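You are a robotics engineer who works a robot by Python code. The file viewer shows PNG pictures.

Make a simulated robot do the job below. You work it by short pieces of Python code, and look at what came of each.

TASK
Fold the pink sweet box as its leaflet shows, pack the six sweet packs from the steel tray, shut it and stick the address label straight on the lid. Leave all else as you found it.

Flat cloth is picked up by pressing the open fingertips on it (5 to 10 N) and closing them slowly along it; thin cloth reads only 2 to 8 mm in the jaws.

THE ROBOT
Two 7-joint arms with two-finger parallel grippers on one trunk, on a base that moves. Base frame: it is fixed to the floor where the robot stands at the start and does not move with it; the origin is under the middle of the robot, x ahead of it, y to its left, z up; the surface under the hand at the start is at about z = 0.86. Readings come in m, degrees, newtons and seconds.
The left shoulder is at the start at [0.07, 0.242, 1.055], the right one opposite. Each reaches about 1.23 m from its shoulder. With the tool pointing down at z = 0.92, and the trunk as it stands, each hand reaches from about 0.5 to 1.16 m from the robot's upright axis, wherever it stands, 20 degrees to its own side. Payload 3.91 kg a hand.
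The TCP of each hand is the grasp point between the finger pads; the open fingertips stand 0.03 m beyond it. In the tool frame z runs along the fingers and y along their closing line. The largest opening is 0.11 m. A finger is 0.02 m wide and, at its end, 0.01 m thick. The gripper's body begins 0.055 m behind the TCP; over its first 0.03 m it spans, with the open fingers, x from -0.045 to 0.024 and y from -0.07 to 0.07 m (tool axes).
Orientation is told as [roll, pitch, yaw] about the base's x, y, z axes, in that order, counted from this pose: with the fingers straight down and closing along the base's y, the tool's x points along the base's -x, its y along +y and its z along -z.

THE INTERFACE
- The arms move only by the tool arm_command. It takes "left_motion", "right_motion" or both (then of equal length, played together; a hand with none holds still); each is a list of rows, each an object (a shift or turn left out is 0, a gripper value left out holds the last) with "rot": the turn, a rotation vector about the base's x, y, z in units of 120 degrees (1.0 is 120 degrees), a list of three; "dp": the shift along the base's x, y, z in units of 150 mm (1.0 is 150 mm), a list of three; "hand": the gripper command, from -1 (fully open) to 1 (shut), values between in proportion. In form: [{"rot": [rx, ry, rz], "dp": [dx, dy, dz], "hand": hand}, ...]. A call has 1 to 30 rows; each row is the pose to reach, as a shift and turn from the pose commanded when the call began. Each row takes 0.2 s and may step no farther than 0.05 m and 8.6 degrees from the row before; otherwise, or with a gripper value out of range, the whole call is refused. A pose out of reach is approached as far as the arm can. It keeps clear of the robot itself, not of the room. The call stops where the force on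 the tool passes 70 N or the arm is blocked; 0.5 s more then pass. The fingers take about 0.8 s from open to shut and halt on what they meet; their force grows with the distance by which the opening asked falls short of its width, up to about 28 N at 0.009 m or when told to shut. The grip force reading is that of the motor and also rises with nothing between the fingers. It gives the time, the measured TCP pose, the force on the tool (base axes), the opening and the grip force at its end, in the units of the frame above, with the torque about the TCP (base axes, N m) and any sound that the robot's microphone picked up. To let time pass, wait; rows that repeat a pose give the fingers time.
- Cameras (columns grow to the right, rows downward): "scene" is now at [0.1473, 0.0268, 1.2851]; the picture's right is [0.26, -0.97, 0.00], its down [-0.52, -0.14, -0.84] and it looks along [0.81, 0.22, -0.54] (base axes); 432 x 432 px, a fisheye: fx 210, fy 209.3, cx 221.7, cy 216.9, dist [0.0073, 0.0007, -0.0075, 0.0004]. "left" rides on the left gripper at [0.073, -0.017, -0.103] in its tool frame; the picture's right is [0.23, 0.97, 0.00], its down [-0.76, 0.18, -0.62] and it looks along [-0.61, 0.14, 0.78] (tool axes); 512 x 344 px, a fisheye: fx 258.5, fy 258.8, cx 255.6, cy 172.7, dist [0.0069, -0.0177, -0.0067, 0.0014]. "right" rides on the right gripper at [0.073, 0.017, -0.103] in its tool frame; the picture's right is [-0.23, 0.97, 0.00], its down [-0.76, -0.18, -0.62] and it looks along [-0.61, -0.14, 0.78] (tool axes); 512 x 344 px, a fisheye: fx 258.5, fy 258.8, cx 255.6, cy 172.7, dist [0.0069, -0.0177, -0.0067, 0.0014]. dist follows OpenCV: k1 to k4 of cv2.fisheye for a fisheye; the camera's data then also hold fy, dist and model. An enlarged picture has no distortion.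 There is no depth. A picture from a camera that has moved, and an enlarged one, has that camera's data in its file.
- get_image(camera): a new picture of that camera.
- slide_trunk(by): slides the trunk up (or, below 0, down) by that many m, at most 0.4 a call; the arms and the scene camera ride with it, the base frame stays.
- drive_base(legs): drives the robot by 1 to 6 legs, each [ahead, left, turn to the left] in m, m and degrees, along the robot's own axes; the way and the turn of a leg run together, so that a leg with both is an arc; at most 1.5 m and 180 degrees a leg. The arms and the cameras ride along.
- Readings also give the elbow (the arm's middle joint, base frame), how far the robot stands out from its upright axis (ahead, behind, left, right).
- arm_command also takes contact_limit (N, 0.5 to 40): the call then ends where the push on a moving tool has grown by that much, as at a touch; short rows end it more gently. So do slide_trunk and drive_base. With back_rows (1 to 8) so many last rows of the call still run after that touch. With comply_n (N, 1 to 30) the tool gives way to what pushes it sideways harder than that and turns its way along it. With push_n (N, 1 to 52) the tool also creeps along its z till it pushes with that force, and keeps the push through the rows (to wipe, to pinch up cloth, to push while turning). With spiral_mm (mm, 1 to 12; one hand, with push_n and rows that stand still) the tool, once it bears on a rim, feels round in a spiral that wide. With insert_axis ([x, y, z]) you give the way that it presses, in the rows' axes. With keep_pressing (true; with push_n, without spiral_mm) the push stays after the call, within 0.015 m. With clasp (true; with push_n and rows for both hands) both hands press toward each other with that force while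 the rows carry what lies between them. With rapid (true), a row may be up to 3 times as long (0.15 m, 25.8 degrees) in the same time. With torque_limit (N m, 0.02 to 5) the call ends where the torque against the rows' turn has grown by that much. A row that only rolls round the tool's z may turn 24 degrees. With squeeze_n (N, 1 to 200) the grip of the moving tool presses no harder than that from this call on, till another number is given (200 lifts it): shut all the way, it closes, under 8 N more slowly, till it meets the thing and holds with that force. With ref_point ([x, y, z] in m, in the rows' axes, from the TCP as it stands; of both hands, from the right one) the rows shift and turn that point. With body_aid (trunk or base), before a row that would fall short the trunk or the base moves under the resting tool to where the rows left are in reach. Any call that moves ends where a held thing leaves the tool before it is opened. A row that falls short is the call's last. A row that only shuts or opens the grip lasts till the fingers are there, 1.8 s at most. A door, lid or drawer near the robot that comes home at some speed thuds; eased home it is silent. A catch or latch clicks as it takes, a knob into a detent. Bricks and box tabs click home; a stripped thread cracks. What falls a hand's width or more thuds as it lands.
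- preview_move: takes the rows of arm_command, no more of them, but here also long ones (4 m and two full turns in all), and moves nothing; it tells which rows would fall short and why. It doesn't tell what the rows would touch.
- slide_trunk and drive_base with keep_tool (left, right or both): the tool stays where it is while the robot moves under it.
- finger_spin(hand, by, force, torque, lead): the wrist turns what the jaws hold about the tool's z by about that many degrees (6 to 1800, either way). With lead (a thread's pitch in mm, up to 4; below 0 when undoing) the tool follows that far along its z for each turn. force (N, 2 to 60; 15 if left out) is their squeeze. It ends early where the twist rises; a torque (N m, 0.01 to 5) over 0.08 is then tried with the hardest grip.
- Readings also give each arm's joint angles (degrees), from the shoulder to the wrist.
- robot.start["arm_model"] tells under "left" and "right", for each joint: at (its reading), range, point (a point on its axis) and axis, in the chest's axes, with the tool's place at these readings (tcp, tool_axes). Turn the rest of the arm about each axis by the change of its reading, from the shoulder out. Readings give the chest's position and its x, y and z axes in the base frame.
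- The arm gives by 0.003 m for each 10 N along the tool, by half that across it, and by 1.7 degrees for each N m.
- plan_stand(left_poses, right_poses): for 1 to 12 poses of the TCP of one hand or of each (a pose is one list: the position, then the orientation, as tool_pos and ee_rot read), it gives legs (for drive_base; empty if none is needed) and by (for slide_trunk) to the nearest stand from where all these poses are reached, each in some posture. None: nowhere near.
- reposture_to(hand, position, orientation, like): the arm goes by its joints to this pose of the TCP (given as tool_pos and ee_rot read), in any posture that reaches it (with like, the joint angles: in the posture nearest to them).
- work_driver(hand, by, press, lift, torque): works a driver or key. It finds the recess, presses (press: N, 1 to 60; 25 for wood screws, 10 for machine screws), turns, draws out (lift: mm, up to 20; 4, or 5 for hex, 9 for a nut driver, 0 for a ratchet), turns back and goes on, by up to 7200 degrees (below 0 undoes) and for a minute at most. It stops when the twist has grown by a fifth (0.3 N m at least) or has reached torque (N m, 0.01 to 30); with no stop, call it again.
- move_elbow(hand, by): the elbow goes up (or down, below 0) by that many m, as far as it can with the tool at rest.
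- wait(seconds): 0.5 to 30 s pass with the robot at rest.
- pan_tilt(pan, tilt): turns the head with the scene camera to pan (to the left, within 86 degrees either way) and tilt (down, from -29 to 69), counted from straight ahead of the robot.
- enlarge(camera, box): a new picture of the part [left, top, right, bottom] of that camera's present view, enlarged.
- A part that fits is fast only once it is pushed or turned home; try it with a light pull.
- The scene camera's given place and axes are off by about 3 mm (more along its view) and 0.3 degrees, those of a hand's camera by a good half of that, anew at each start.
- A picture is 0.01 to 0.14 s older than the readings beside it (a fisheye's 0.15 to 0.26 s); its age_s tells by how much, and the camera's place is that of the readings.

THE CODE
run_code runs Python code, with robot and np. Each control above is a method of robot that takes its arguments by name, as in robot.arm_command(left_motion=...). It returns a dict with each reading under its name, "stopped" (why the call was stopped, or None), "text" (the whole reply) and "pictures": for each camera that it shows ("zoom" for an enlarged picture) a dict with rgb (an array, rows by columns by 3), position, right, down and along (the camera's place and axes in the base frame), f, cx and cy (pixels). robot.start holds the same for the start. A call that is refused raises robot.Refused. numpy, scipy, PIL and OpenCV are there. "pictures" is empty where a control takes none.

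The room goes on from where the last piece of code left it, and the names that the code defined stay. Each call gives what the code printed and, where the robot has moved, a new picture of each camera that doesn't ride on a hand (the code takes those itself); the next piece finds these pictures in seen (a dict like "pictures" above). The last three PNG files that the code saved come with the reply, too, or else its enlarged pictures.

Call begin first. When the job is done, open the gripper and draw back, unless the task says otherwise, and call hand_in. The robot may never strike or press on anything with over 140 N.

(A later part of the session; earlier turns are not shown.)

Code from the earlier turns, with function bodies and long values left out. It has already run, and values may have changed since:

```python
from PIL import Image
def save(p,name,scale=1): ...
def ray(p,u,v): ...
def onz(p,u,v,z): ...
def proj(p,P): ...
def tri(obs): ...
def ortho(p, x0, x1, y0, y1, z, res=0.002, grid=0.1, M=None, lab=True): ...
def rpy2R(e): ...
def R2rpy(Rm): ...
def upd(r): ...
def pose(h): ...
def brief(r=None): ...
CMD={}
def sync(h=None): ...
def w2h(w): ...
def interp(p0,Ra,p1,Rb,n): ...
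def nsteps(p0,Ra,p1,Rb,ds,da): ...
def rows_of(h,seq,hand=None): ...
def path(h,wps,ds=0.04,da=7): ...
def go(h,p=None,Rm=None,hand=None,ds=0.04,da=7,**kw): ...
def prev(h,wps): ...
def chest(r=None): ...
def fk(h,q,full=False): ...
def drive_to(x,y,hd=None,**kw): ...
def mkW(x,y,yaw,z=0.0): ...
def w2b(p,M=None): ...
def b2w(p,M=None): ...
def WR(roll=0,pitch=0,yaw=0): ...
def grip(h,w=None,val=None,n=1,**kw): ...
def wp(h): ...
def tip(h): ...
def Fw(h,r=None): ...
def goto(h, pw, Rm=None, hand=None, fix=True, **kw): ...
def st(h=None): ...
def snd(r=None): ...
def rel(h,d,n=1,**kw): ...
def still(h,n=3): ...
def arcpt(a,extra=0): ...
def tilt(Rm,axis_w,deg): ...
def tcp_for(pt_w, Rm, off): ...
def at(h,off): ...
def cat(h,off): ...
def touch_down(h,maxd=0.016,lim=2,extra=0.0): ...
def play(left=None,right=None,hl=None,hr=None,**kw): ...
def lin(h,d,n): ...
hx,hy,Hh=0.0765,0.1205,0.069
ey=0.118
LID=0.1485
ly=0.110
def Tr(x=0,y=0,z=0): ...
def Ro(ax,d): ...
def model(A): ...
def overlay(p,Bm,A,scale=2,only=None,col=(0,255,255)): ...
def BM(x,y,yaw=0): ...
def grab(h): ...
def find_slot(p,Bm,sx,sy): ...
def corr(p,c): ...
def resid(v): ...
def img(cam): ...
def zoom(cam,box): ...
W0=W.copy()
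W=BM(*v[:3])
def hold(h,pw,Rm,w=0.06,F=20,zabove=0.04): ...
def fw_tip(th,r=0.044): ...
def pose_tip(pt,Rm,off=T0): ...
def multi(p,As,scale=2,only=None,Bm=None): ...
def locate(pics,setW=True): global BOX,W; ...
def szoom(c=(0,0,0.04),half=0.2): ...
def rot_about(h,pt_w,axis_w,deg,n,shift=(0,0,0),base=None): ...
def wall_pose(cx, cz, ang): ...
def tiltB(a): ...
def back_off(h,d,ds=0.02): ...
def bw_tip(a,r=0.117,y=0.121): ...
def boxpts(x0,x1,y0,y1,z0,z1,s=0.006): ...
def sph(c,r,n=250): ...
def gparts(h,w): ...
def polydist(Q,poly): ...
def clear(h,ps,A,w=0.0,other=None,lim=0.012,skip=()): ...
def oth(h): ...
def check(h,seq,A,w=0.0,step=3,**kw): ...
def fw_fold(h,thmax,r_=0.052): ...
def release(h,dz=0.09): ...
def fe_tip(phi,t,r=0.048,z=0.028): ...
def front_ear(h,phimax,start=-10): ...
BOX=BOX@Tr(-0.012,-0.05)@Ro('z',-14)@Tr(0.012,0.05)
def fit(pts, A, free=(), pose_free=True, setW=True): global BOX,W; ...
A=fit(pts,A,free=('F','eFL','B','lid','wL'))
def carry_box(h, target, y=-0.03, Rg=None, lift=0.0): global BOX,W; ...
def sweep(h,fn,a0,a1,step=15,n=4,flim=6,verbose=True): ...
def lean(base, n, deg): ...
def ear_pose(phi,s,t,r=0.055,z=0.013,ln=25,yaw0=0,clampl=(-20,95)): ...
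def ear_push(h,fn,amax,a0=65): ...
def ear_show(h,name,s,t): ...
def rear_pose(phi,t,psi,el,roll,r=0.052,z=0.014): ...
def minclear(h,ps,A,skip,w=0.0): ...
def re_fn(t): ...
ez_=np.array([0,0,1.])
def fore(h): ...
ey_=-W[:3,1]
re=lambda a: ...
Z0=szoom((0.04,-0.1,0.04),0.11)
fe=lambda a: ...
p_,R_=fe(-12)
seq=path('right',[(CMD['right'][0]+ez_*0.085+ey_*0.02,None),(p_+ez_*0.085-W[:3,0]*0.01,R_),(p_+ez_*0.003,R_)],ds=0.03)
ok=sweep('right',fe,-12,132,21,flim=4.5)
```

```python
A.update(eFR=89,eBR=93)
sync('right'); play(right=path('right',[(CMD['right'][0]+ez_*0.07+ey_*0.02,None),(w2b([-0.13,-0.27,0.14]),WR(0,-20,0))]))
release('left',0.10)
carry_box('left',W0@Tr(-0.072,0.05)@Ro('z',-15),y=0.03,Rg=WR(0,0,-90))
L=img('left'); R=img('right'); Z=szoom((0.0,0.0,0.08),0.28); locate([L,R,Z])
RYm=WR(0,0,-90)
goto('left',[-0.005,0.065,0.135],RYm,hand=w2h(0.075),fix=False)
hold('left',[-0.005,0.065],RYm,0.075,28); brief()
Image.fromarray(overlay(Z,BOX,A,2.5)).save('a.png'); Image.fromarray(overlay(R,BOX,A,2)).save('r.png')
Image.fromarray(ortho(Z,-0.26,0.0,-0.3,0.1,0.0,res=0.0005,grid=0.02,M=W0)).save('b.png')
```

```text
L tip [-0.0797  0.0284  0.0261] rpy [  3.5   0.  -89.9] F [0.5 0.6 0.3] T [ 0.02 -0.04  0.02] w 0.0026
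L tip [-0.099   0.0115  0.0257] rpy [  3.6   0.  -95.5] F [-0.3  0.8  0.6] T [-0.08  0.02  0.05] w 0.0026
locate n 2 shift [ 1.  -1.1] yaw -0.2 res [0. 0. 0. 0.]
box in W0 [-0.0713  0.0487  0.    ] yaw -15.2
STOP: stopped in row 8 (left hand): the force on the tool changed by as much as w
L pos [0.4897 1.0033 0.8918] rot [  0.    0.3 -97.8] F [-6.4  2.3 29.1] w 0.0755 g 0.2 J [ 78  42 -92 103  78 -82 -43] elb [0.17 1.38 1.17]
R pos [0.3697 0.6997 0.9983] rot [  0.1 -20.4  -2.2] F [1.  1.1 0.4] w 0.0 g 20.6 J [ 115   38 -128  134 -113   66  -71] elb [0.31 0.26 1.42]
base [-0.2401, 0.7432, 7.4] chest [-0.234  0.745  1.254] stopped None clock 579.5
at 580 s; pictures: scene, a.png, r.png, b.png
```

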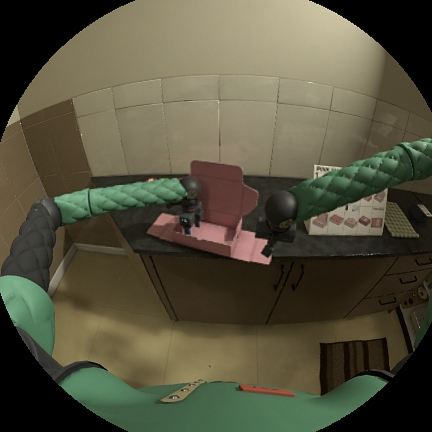

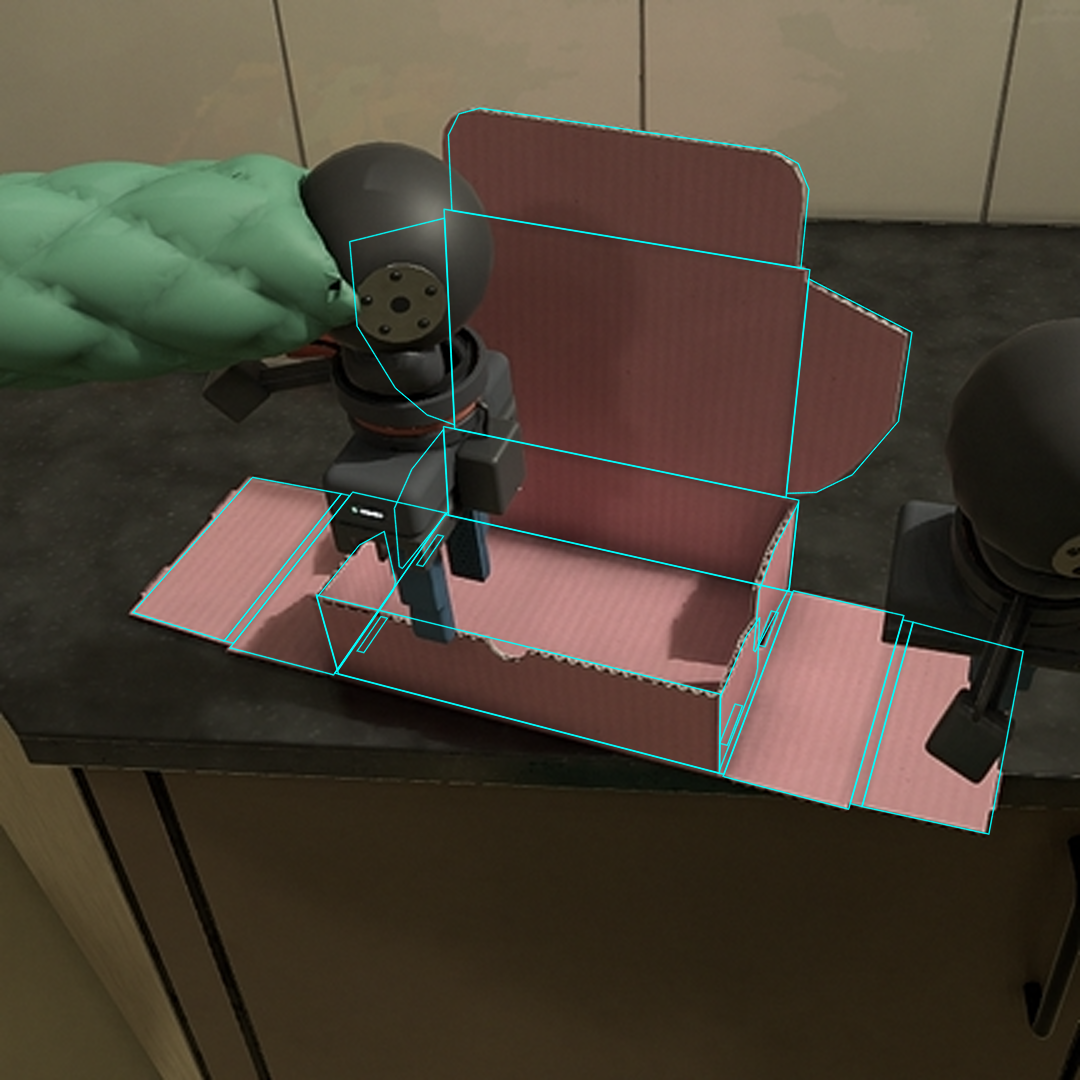

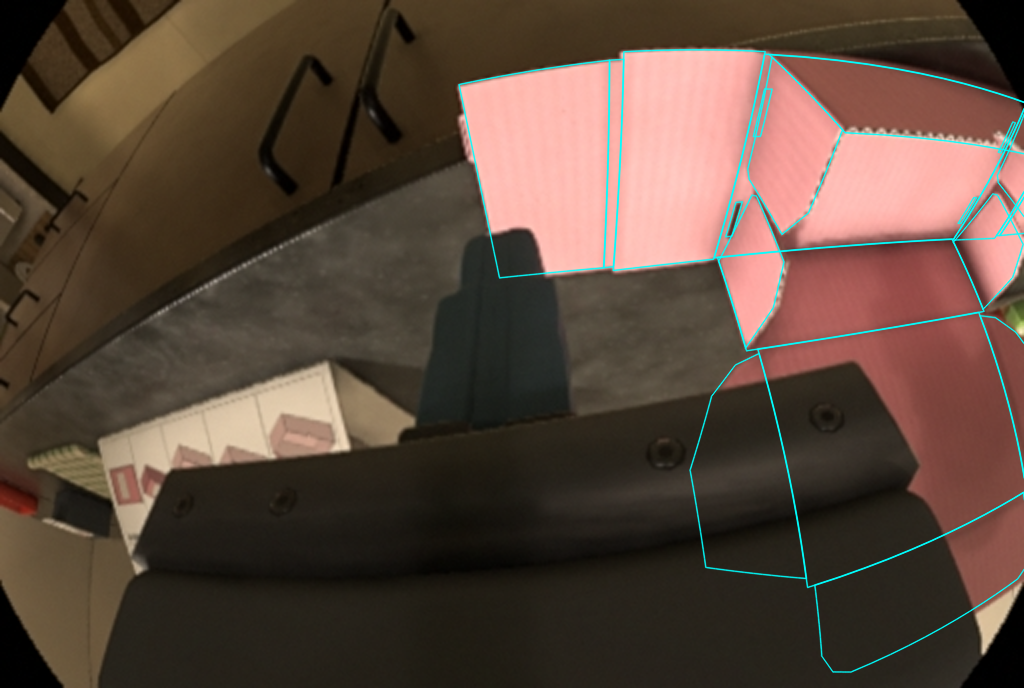

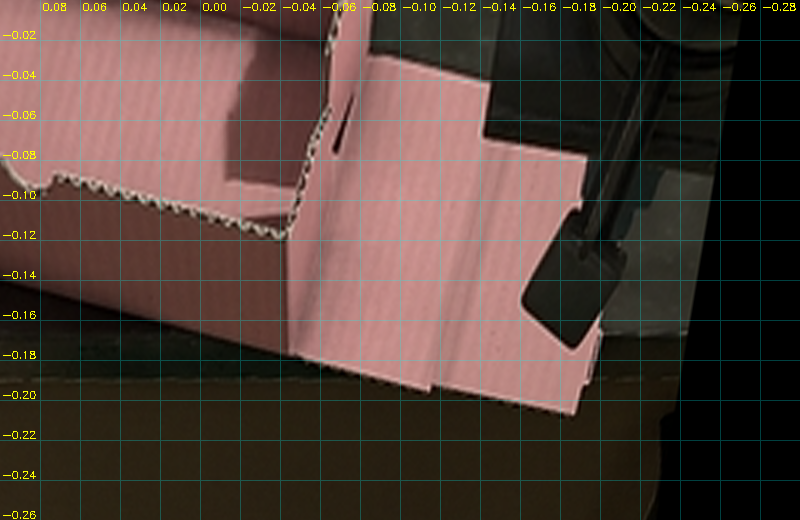

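```python
def bar_pose(a,t,r=0.115):
    el=float(np.interp(a,[0,40],[25,15])); x=float(np.interp(a,[8,25],[-0.054,-0.04]))
    Rm=WR(0,-(90-el),0); aa=np.radians(a)
    return pose_tip([x,t*(hy+r*np.cos(aa)),0.002+r*np.sin(aa)],Rm)
bp=lambda a: bar_pose(a,-1)
p_,R_=bp(-17); ex_=W[:3,0]
seq=path('right',[(p_-ex_*0.06+ez_*0.10,R_),(p_-ex_*0.045,R_),(p_,R_)],ds=0.03)
check('right',seq,A,lim=0.004,step=2)
print(prev('right',[seq[len(seq)//2],seq[-3],seq[-1],bp(20),bp(50),bp(86)]))
check('right',[bp(a) for a in range(0,87,17)],lambda i:{**A,'R1':min(90,17*i+7)},step=1,skip=('R3',),lim=0.005)
```

```text
every row is in reach
at 580 s; pictures: scene
```

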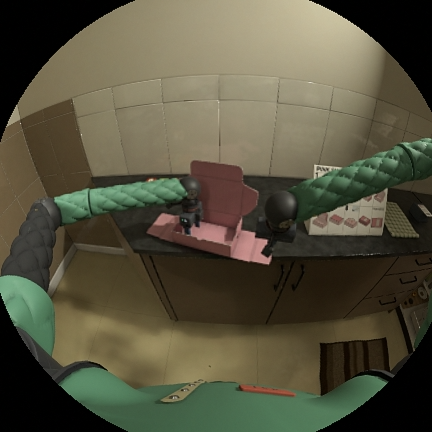

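```python
r=play(right=seq[:-2]); sync('right'); go('right',p_,R_,ds=0.015); st('right'); brief()
ok=sweep('right',bp,-17,83,10,n=4,flim=6)
A2={**A,'R1':88,'R2':3,'R3':3}
Z=szoom((0,-0.1,0.08),0.16); Image.fromarray(overlay(Z,BOX,A2,2,only=['R1','R2','R3'])).save('a.png')
R=img('right'); Image.fromarray(overlay(R,BOX,A2,2,only=['R1','R2','R3','F'])).save('r.png')
```

```text
R tip [-0.053  -0.2288 -0.0323] rpy [  0.  -65.    0.2] F [ 0.2 -0.5 -0.2] T [ 0.01  0.02 -0.03] w 0.0
L pos [0.4898 1.0034 0.8918] rot [  0.    0.2 -97.9] F [-5.6 -0.2 28. ] w 0.0755 g 0.4 J [ 78  42 -93 103  78 -82 -43] elb [0.17 1.38 1.17]
R pos [0.3768 0.7218 0.8404] rot [  0.  -65.   -7.6] F [ 0.1 -0.5 -0.2] w 0.0 g 20.7 J [  95   18 -142  128 -164  102  -32] elb [0.4  0.44 1.27]
base [-0.2401, 0.7432, 7.4] chest [-0.233  0.748  1.256] stopped None clock 583.3
-7 [-1.2  0.5  0.2] | 3 [-0.1 -0.6 -0.7] | 13 [-2.3  0.9 -2.8] | 23 [-3.9 -1.2 -0.9] | 33 [-1.8  0.1 -2.2] | 43 [-2.  -0.3 -1.2] | 53 [-3.8  0.1 -1.2] | 63 [-4.  -0.8 -2. ] | 73 [-3.1 -1.  -2.1] | 83 [-5.6 -1.9 -4.4] | ABORT at 83
at 597 s; pictures: scene, a.png, r.png
```

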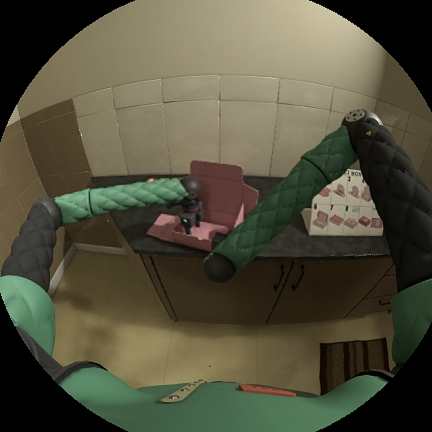

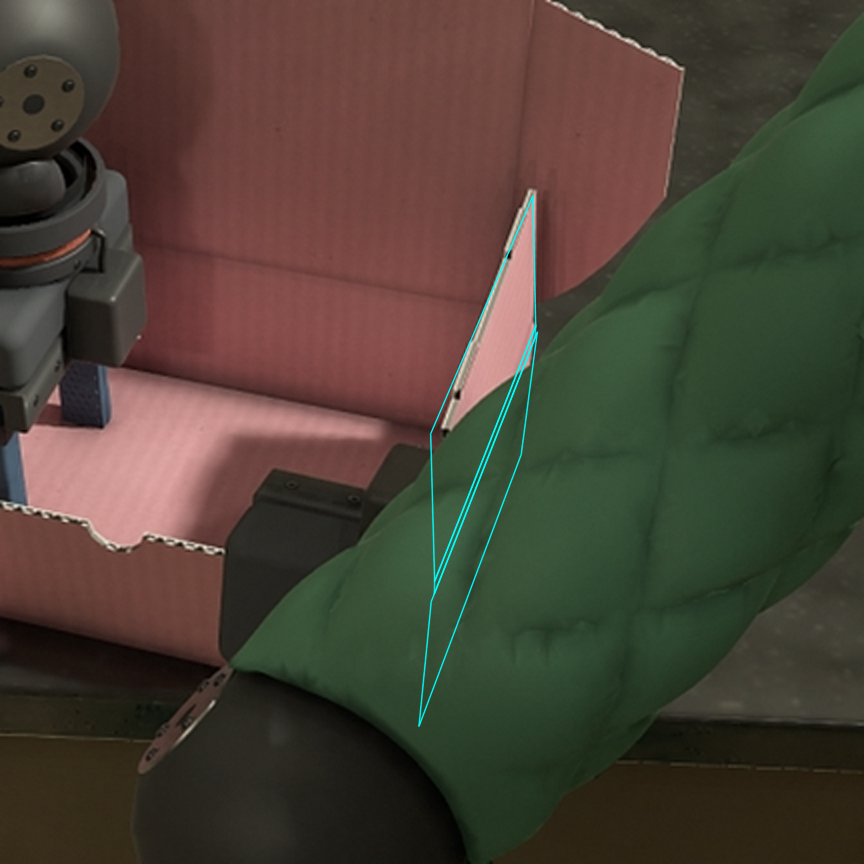

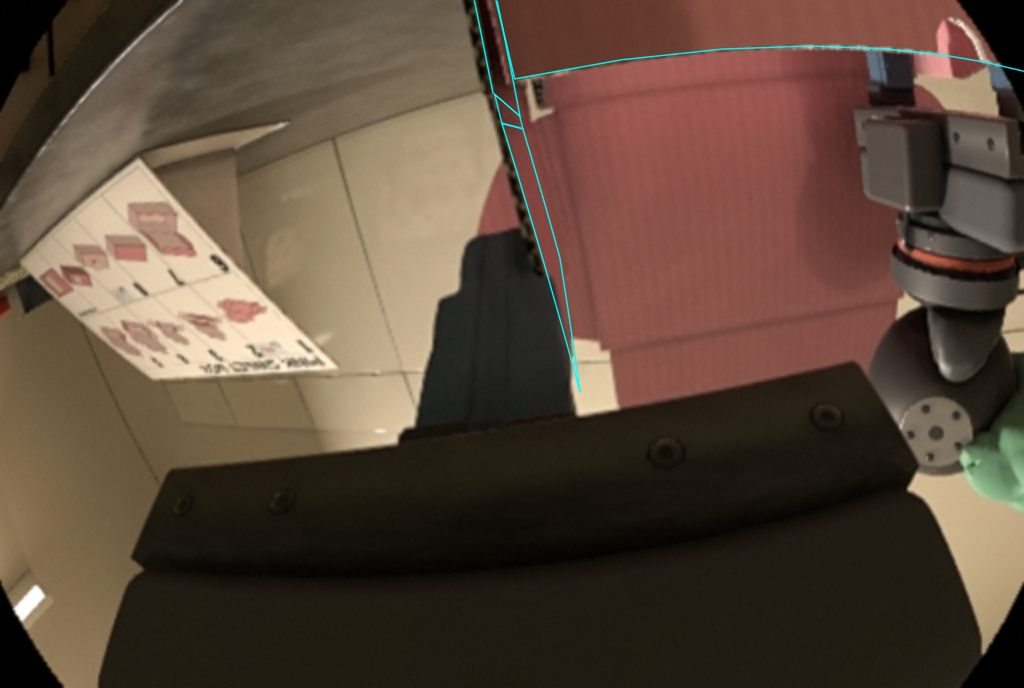

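```python
rel('right',[-0.008,0,0],2); st()
def bp2(a):
    p,Rm=bp(a); return (p-ex_*0.010,Rm)
play(right=[bp2(a) for a in np.linspace(83,35,10)[1:]]); rel('right',[-0.05,0,0.0],2)
goto('right',[-0.10,-0.24,0.20],WR(0,0,0),hand=w2h(0.05),fix=False)
R=img('right'); L=img('left'); Z=szoom((0.0,0.0,0.08),0.26); locate([L,R,Z])
A2={**A,'R1':48}
Image.fromarray(overlay(Z,BOX,A2,2.5)).save('a.png'); Image.fromarray(overlay(R,BOX,A2,2)).save('r.png'); Image.fromarray(overlay(L,BOX,A2,2)).save('l.png'); st()
```

```text
L tip [-0.0033  0.0658  0.0028] rpy [ -0.    0.1 -88.9] F [ 0.8 -0.2 28.4] T [-0.07  0.31  0.57] w 0.0754
R tip [-0.0462 -0.1331  0.1159] rpy [  0.  -74.8   0.1] F [ 0.  -1.5  1.6] T [-0.02  0.01 -0.01] w 0.0
too few 1
L tip [-0.0033  0.0659  0.0028] rpy [  0.1   0.3 -89.2] F [-0.3  1.  29. ] T [-0.03  0.35  0.49] w 0.0754
R tip [-0.1016 -0.2408  0.1692] rpy [-0.  -0.1 -0.2] F [-0.3 -0.6 -0.4] T [-0.01  0.03 -0.03] w 0.0501
at 604 s; pictures: scene, a.png, r.png, l.png
```

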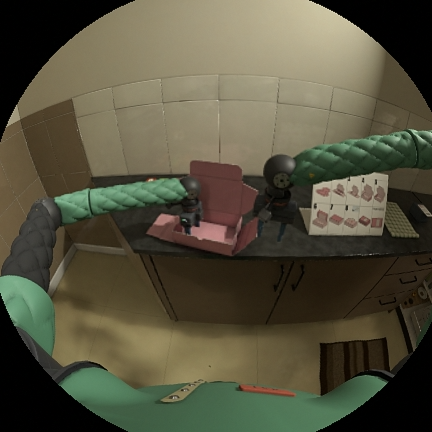

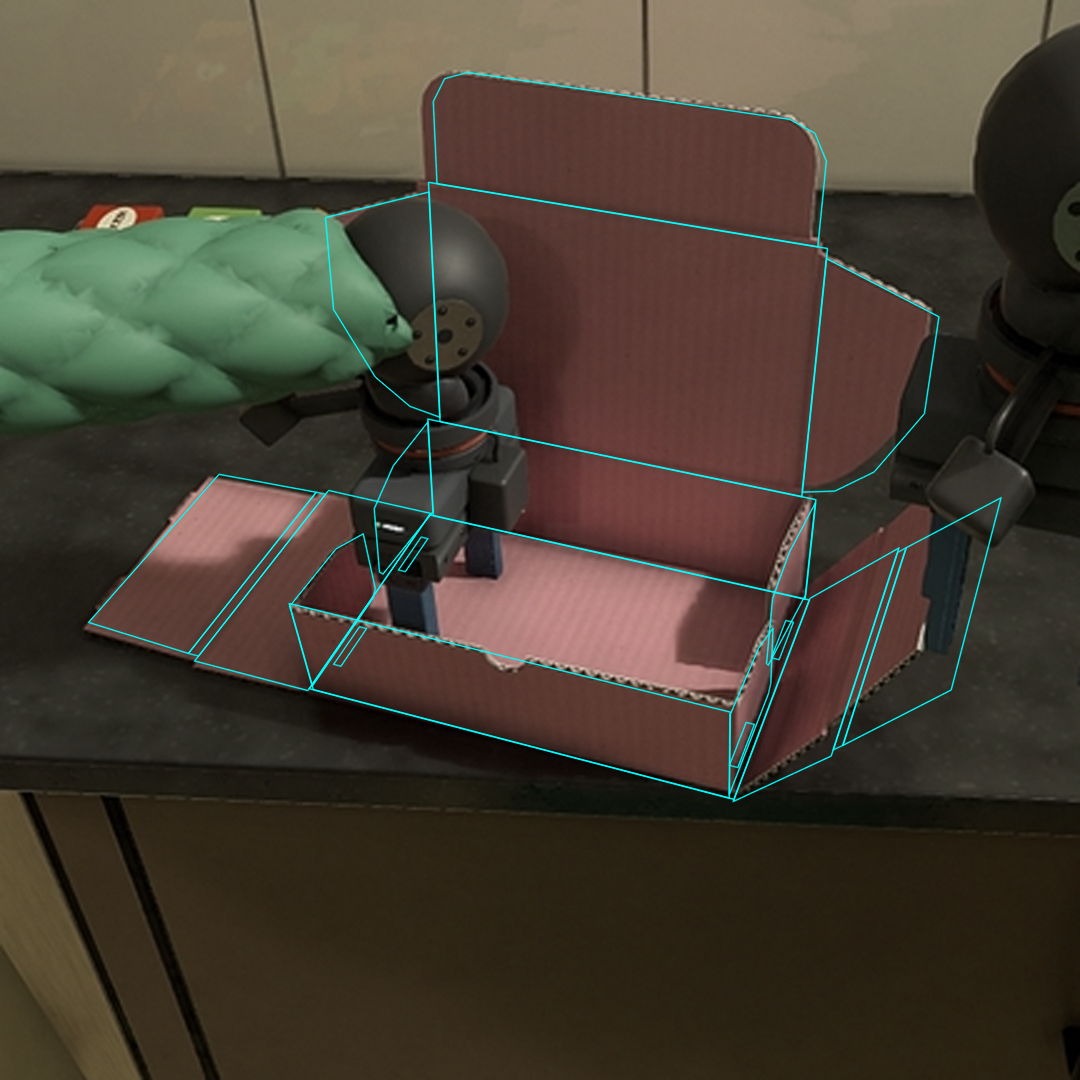

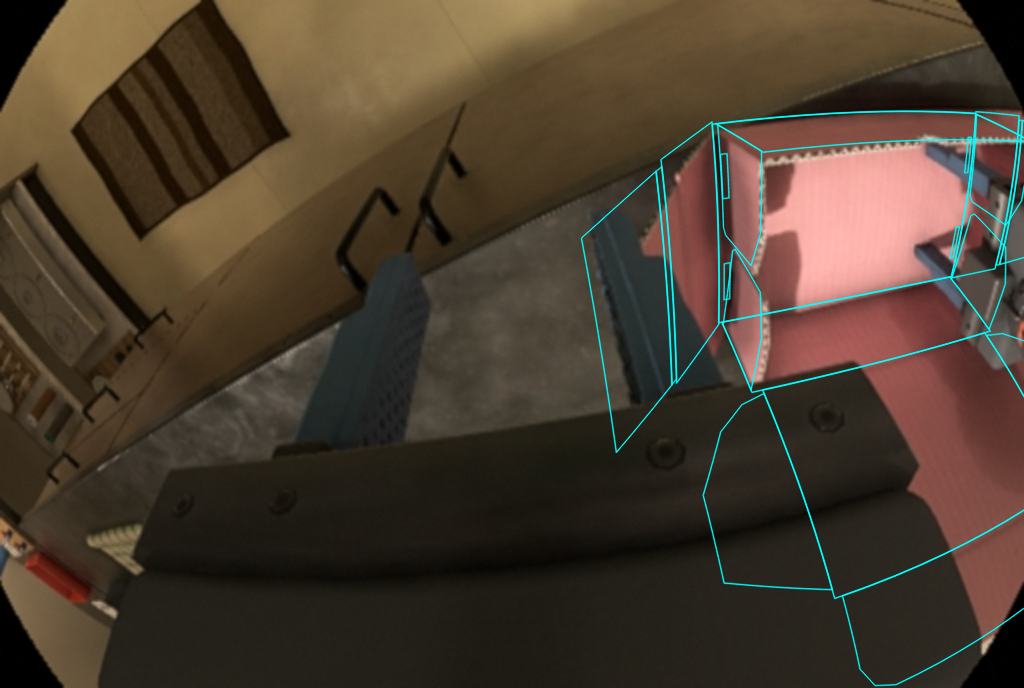

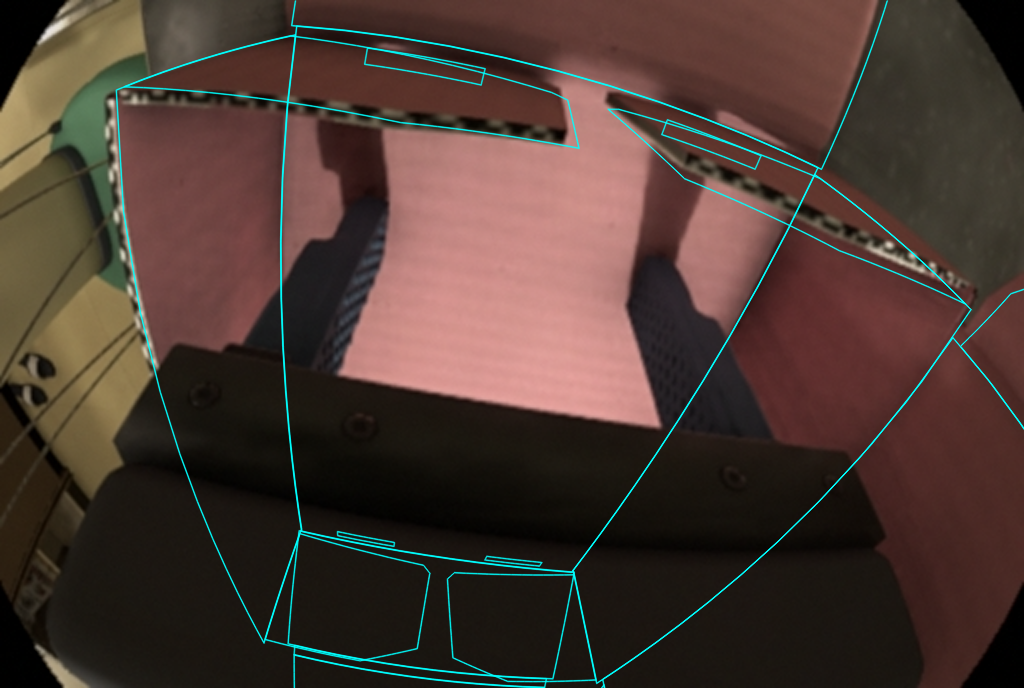

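```python
pts=[(Z,2.5,86,628,'L3',(-0.0705,0.0675)),(Z,2.5,213,477,'L3',(0.0705,0.0675)),(Z,2.5,309,690,'F',(0,ey)),(Z,2.5,733,794,'F',(0,-ey)),(Z,2.5,292,606,'F',(-0.069,ey)),(Z,2.5,734,706,'F',(-0.069,-ey)),
(Z,2.5,811,496,'B',(0.069,-ey)),(Z,2.5,919,650,'R3',(-0.0705,-0.0675)),(Z,2.5,821,243,'lid',(LID,-ly)),(Z,2.5,419,183,'lid',(LID,ly)),
(R,2,764,160,'F',(-0.069,-ey)),(R,2,717,125,'F',(0,-ey)),(R,2,722,322,'B',(0,-ey)),(R,2,643,247,'R3',(-0.0705,-0.0675)),(L,2,114,95,'F',(-0.069,ey)),(L,2,975,290,'B',(0.069,ey))]
A=fit(pts,{**A,'R1':58},free=('F','B','R1'))
goto('right',[-0.03,-0.20,0.21],WR(0,0,0),fix=False)
R=img('right'); Image.fromarray(overlay(R,BOX,A,2)).save('r.png')
Zr=zoom('right',[256,0,456,200]); Image.fromarray(overlay(Zr,BOX,A,2)).save('a.png'); save(Zr,'b.png',2)
```

```text
res mm [1.5 0.4 0.9 0.3 1.3 1.1 1.5 0.4 1.6 1.6 0.7 0.2 0.3 0.2 3.8 0.  0.4 1.5
 1.  0.2 0.8 0.4 1.  0.9 1.7 0.9 2.2 2.4 0.2 0.7 0.8 1.8]
box in W0 [-0.0711  0.0498  0.    ] yaw -14.22 {'F': 88.2, 'B': 83.2, 'wL': 8.9, 'eFL': 92.0, 'lid': -0.4, 'eBL': 91.0, 'eBR': 93.0, 'eFR': 89.0, 'R1': 58.2}
at 605 s; pictures: scene, r.png, a.png, b.png
```

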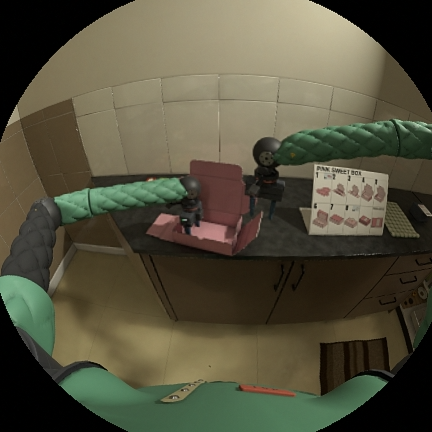

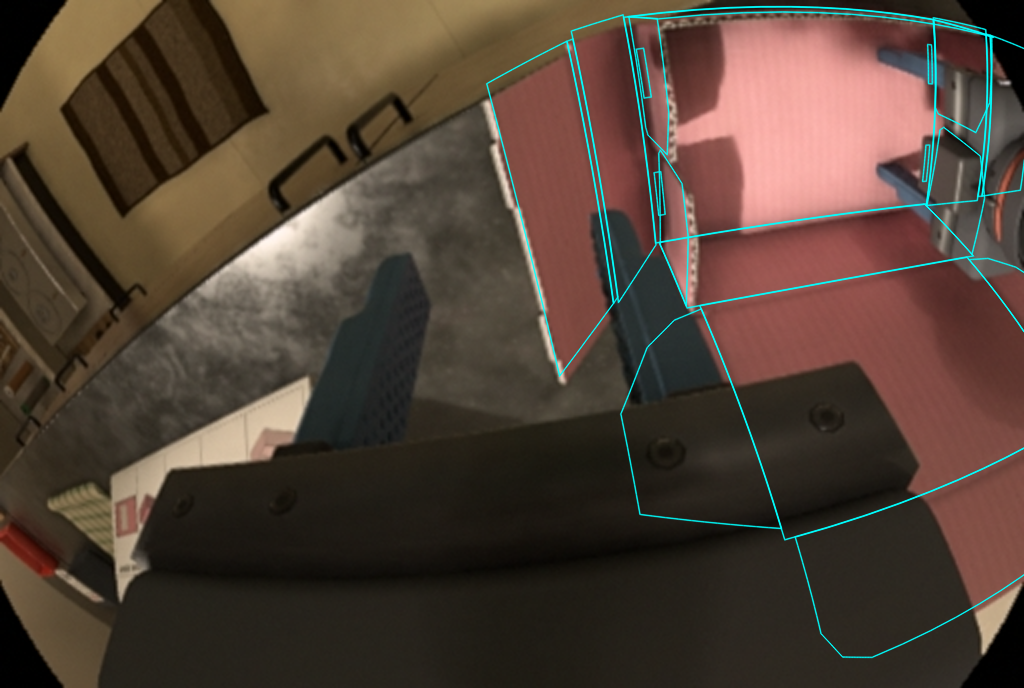

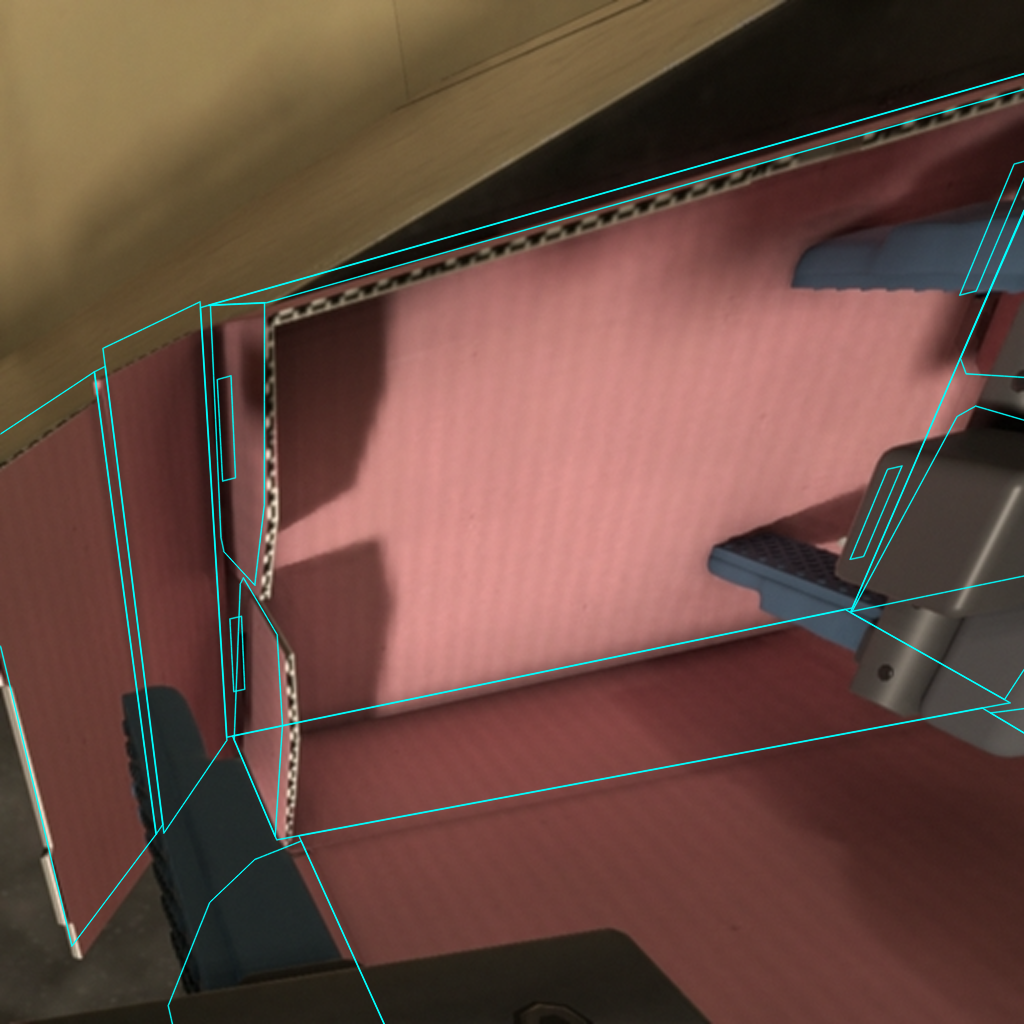

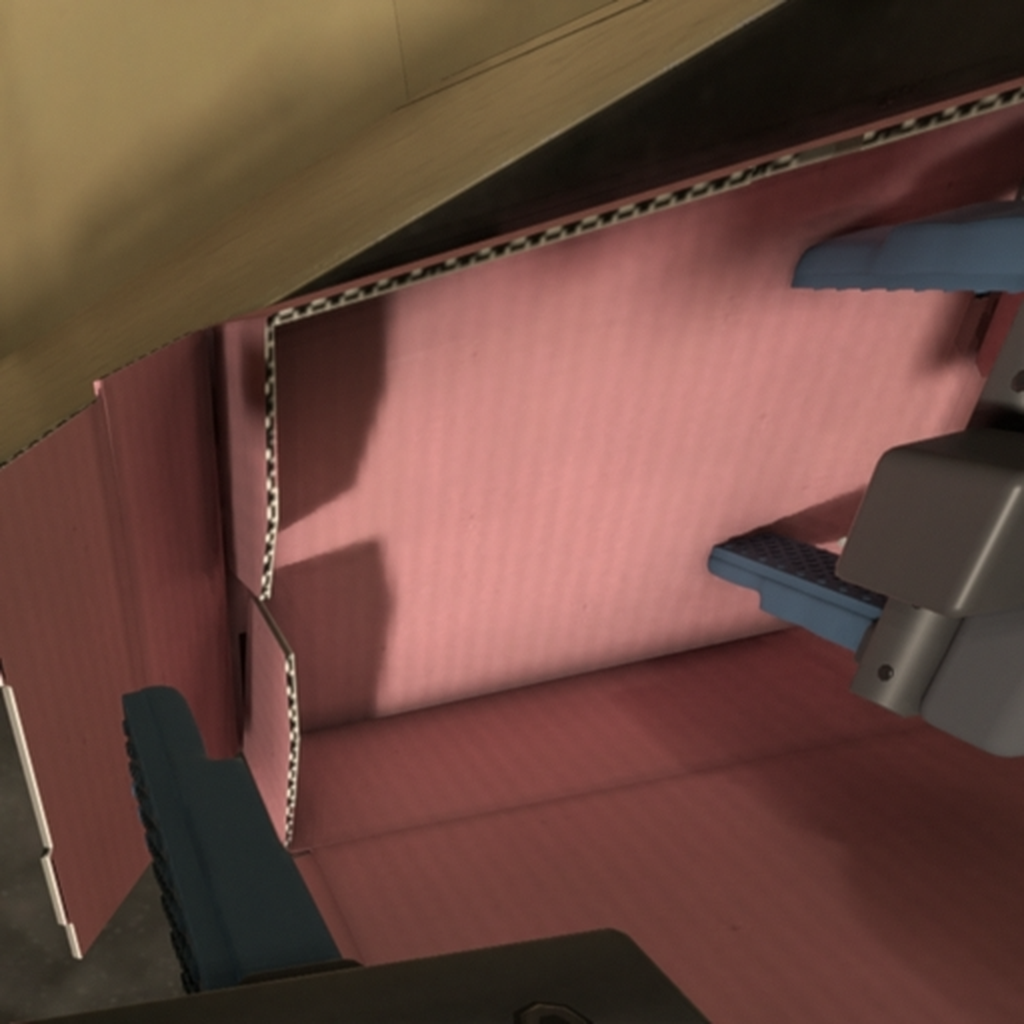

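```python
ZT=0.0735
def die_pose(t,uI,z,w,x=-0.002):
    return (w2b([x,t*(hy-(uI-w/2)),z+0.03]),WR(0,0,0))
def dieA(t,th,w=0.066):
    a=np.radians(th); return die_pose(t,-0.1445*np.cos(a)-0.0015-0.010,0.002+0.1445*np.sin(a)-0.017,w)
def dieB(t,be,w=0.066,rho=0.055):
    b=np.radians(be); return die_pose(t,0.003*(1-be/90)+rho*np.cos(b)-0.0015*np.sin(b)-0.009-0.001*be/90,ZT+rho*np.sin(b)+0.0015*np.cos(b),w)
def shot(h,A_,only,name='r.png'):
    upd(robot.wait(seconds=0.5)); R=img(h); Image.fromarray(overlay(R,BOX,A_,2,only=only)).save(name); return R
p_,R_=dieA(-1,50)
print(clear('right',dieB(-1,0),{**A,'R1':90,'R2':90},0.066,other=oth('right')),clear('right',dieB(-1,90),{**A,'R1':90},0.066,other=oth('right')))
sync('right'); go('right',p_+ez_*0.06,R_,hand=w2h(0.066)); sync('right'); go('right',p_,R_,ds=0.02); print(fore('right'))
ok=sweep('right',lambda a:dieA(-1,a),50,90,10,flim=8)
if ok: ok=sweep('right',lambda a:dieB(-1,a),90,30,10,flim=10)
R=shot('right',{**A,'R1':90,'R2':55,'R3':5},['R1','R2','R3','F'])
Z=szoom((0,-0.1,0.07),0.12); Image.fromarray(overlay(Z,BOX,{**A,'R1':90,'R2':55,'R3':5},2,only=['R1','R2','R3'])).save('a.png')
uv=proj(R,w2b([-0.075,-0.11,0.075])); Zr=zoom('right',[uv[0]-80,max(0,uv[1]-60),uv[0]+80,max(0,uv[1]-60)+160]); save(Zr,'b.png',2)
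```

```text
[('f+', 'R3', 3)] [('f+', 'R3', 1)]
0.236
60 [-0.2 -0.4  0.9] | 70 [ 0.2 -0.7 -0.2] | 80 [-0.   0.1  0.6] | 90 [ 0.5 -0.3 -0.3] | 
80 [ 0.6 -0.6  0.1] | 70 [-0.3 -1.7  0.3] | 60 [-1.7 -1.7  0.6] | 50 [ 0.6 -3.7  0.7] | 40 [ 0.6 -2.3  0. ] | 30 [-1.6 -1.   1.8] |
at 621 s; pictures: scene, r.png, a.png, b.png
```

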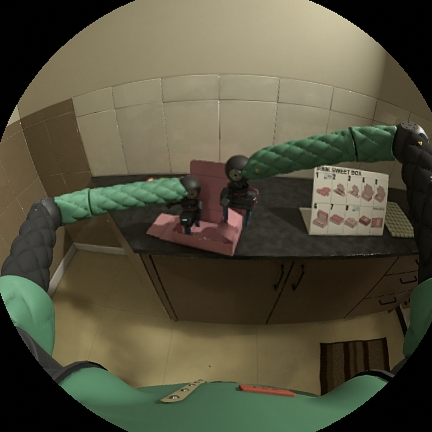

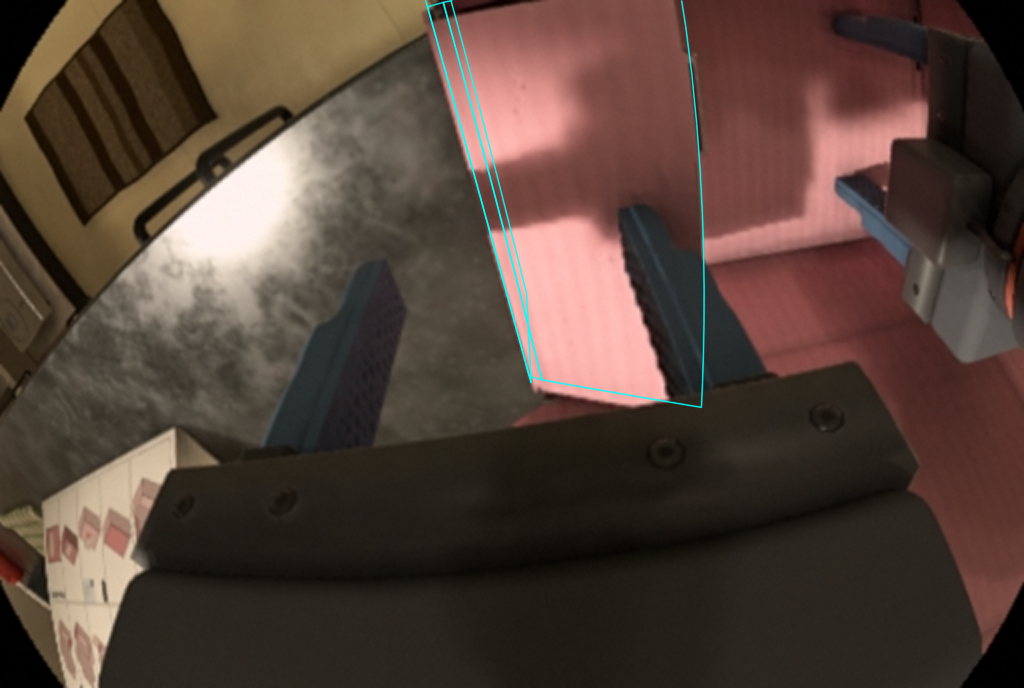

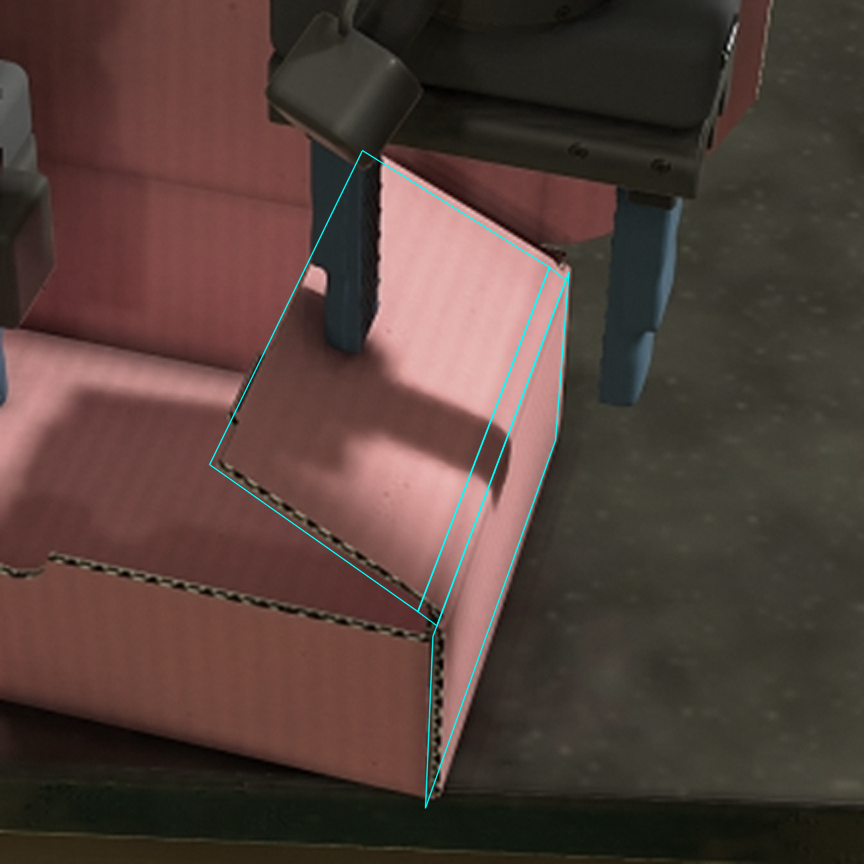

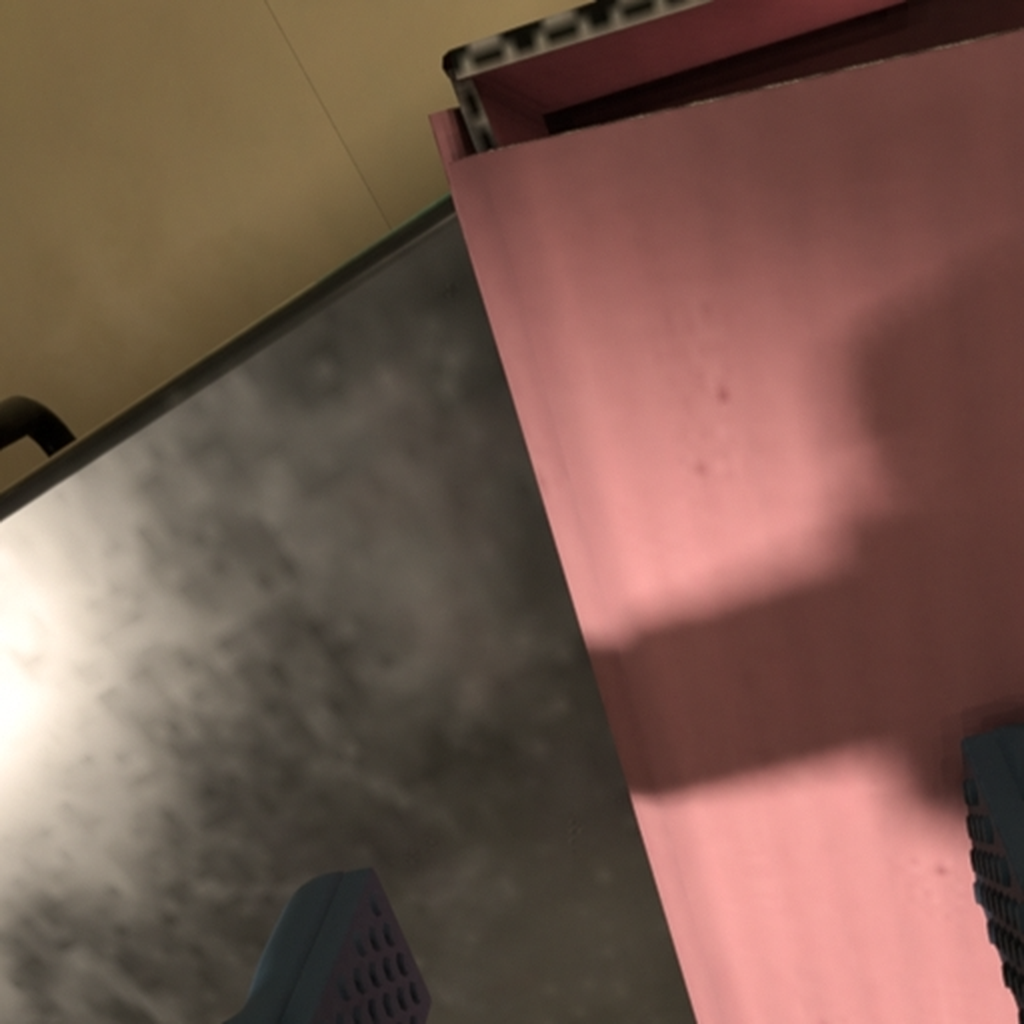

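```python
ok=sweep('right',lambda a:dieB(-1,a),30,0,10,flim=10)
if ok: ok=sweep('right',lambda d:die_pose(-1,0.049,0.075-d/1000,0.066),0,14,7,flim=10)
A2={**A,'R1':90,'R2':90,'R3':20}
R=shot('right',A2,['R1','R2','R3','F'])
Z=szoom((0,-0.1,0.05),0.11); Image.fromarray(overlay(Z,BOX,A2,2,only=['R1','R2','R3'])).save('a.png')
uv=proj(R,w2b([-0.075,-0.11,0.075])); Zr=zoom('right',[uv[0]-80,max(0,uv[1]-60),uv[0]+80,max(0,uv[1]-60)+160]); save(Zr,'b.png',1.5); st()
```

```text
20 [ 0.3 -0.7  1.5] | 10 [ 0.8 -1.3  1.4] | 0 [2.2 0.4 2.5] | 
7 [-0.9  1.   2.3] | 14 [2.  0.1 1.8] | 
L tip [-0.0021  0.0647  0.0028] rpy [  0.1   0.2 -90.3] F [ 1.1 -0.6 28.1] T [-0.04  0.33  0.36] w 0.0754
R tip [-0.0011 -0.1029  0.0608] rpy [-0.  -0.1  0.2] F [1.2 0.1 1.8] T [ 0.05 -0.02 -0.02] w 0.0662
at 628 s; pictures: scene, r.png, a.png, b.png
```

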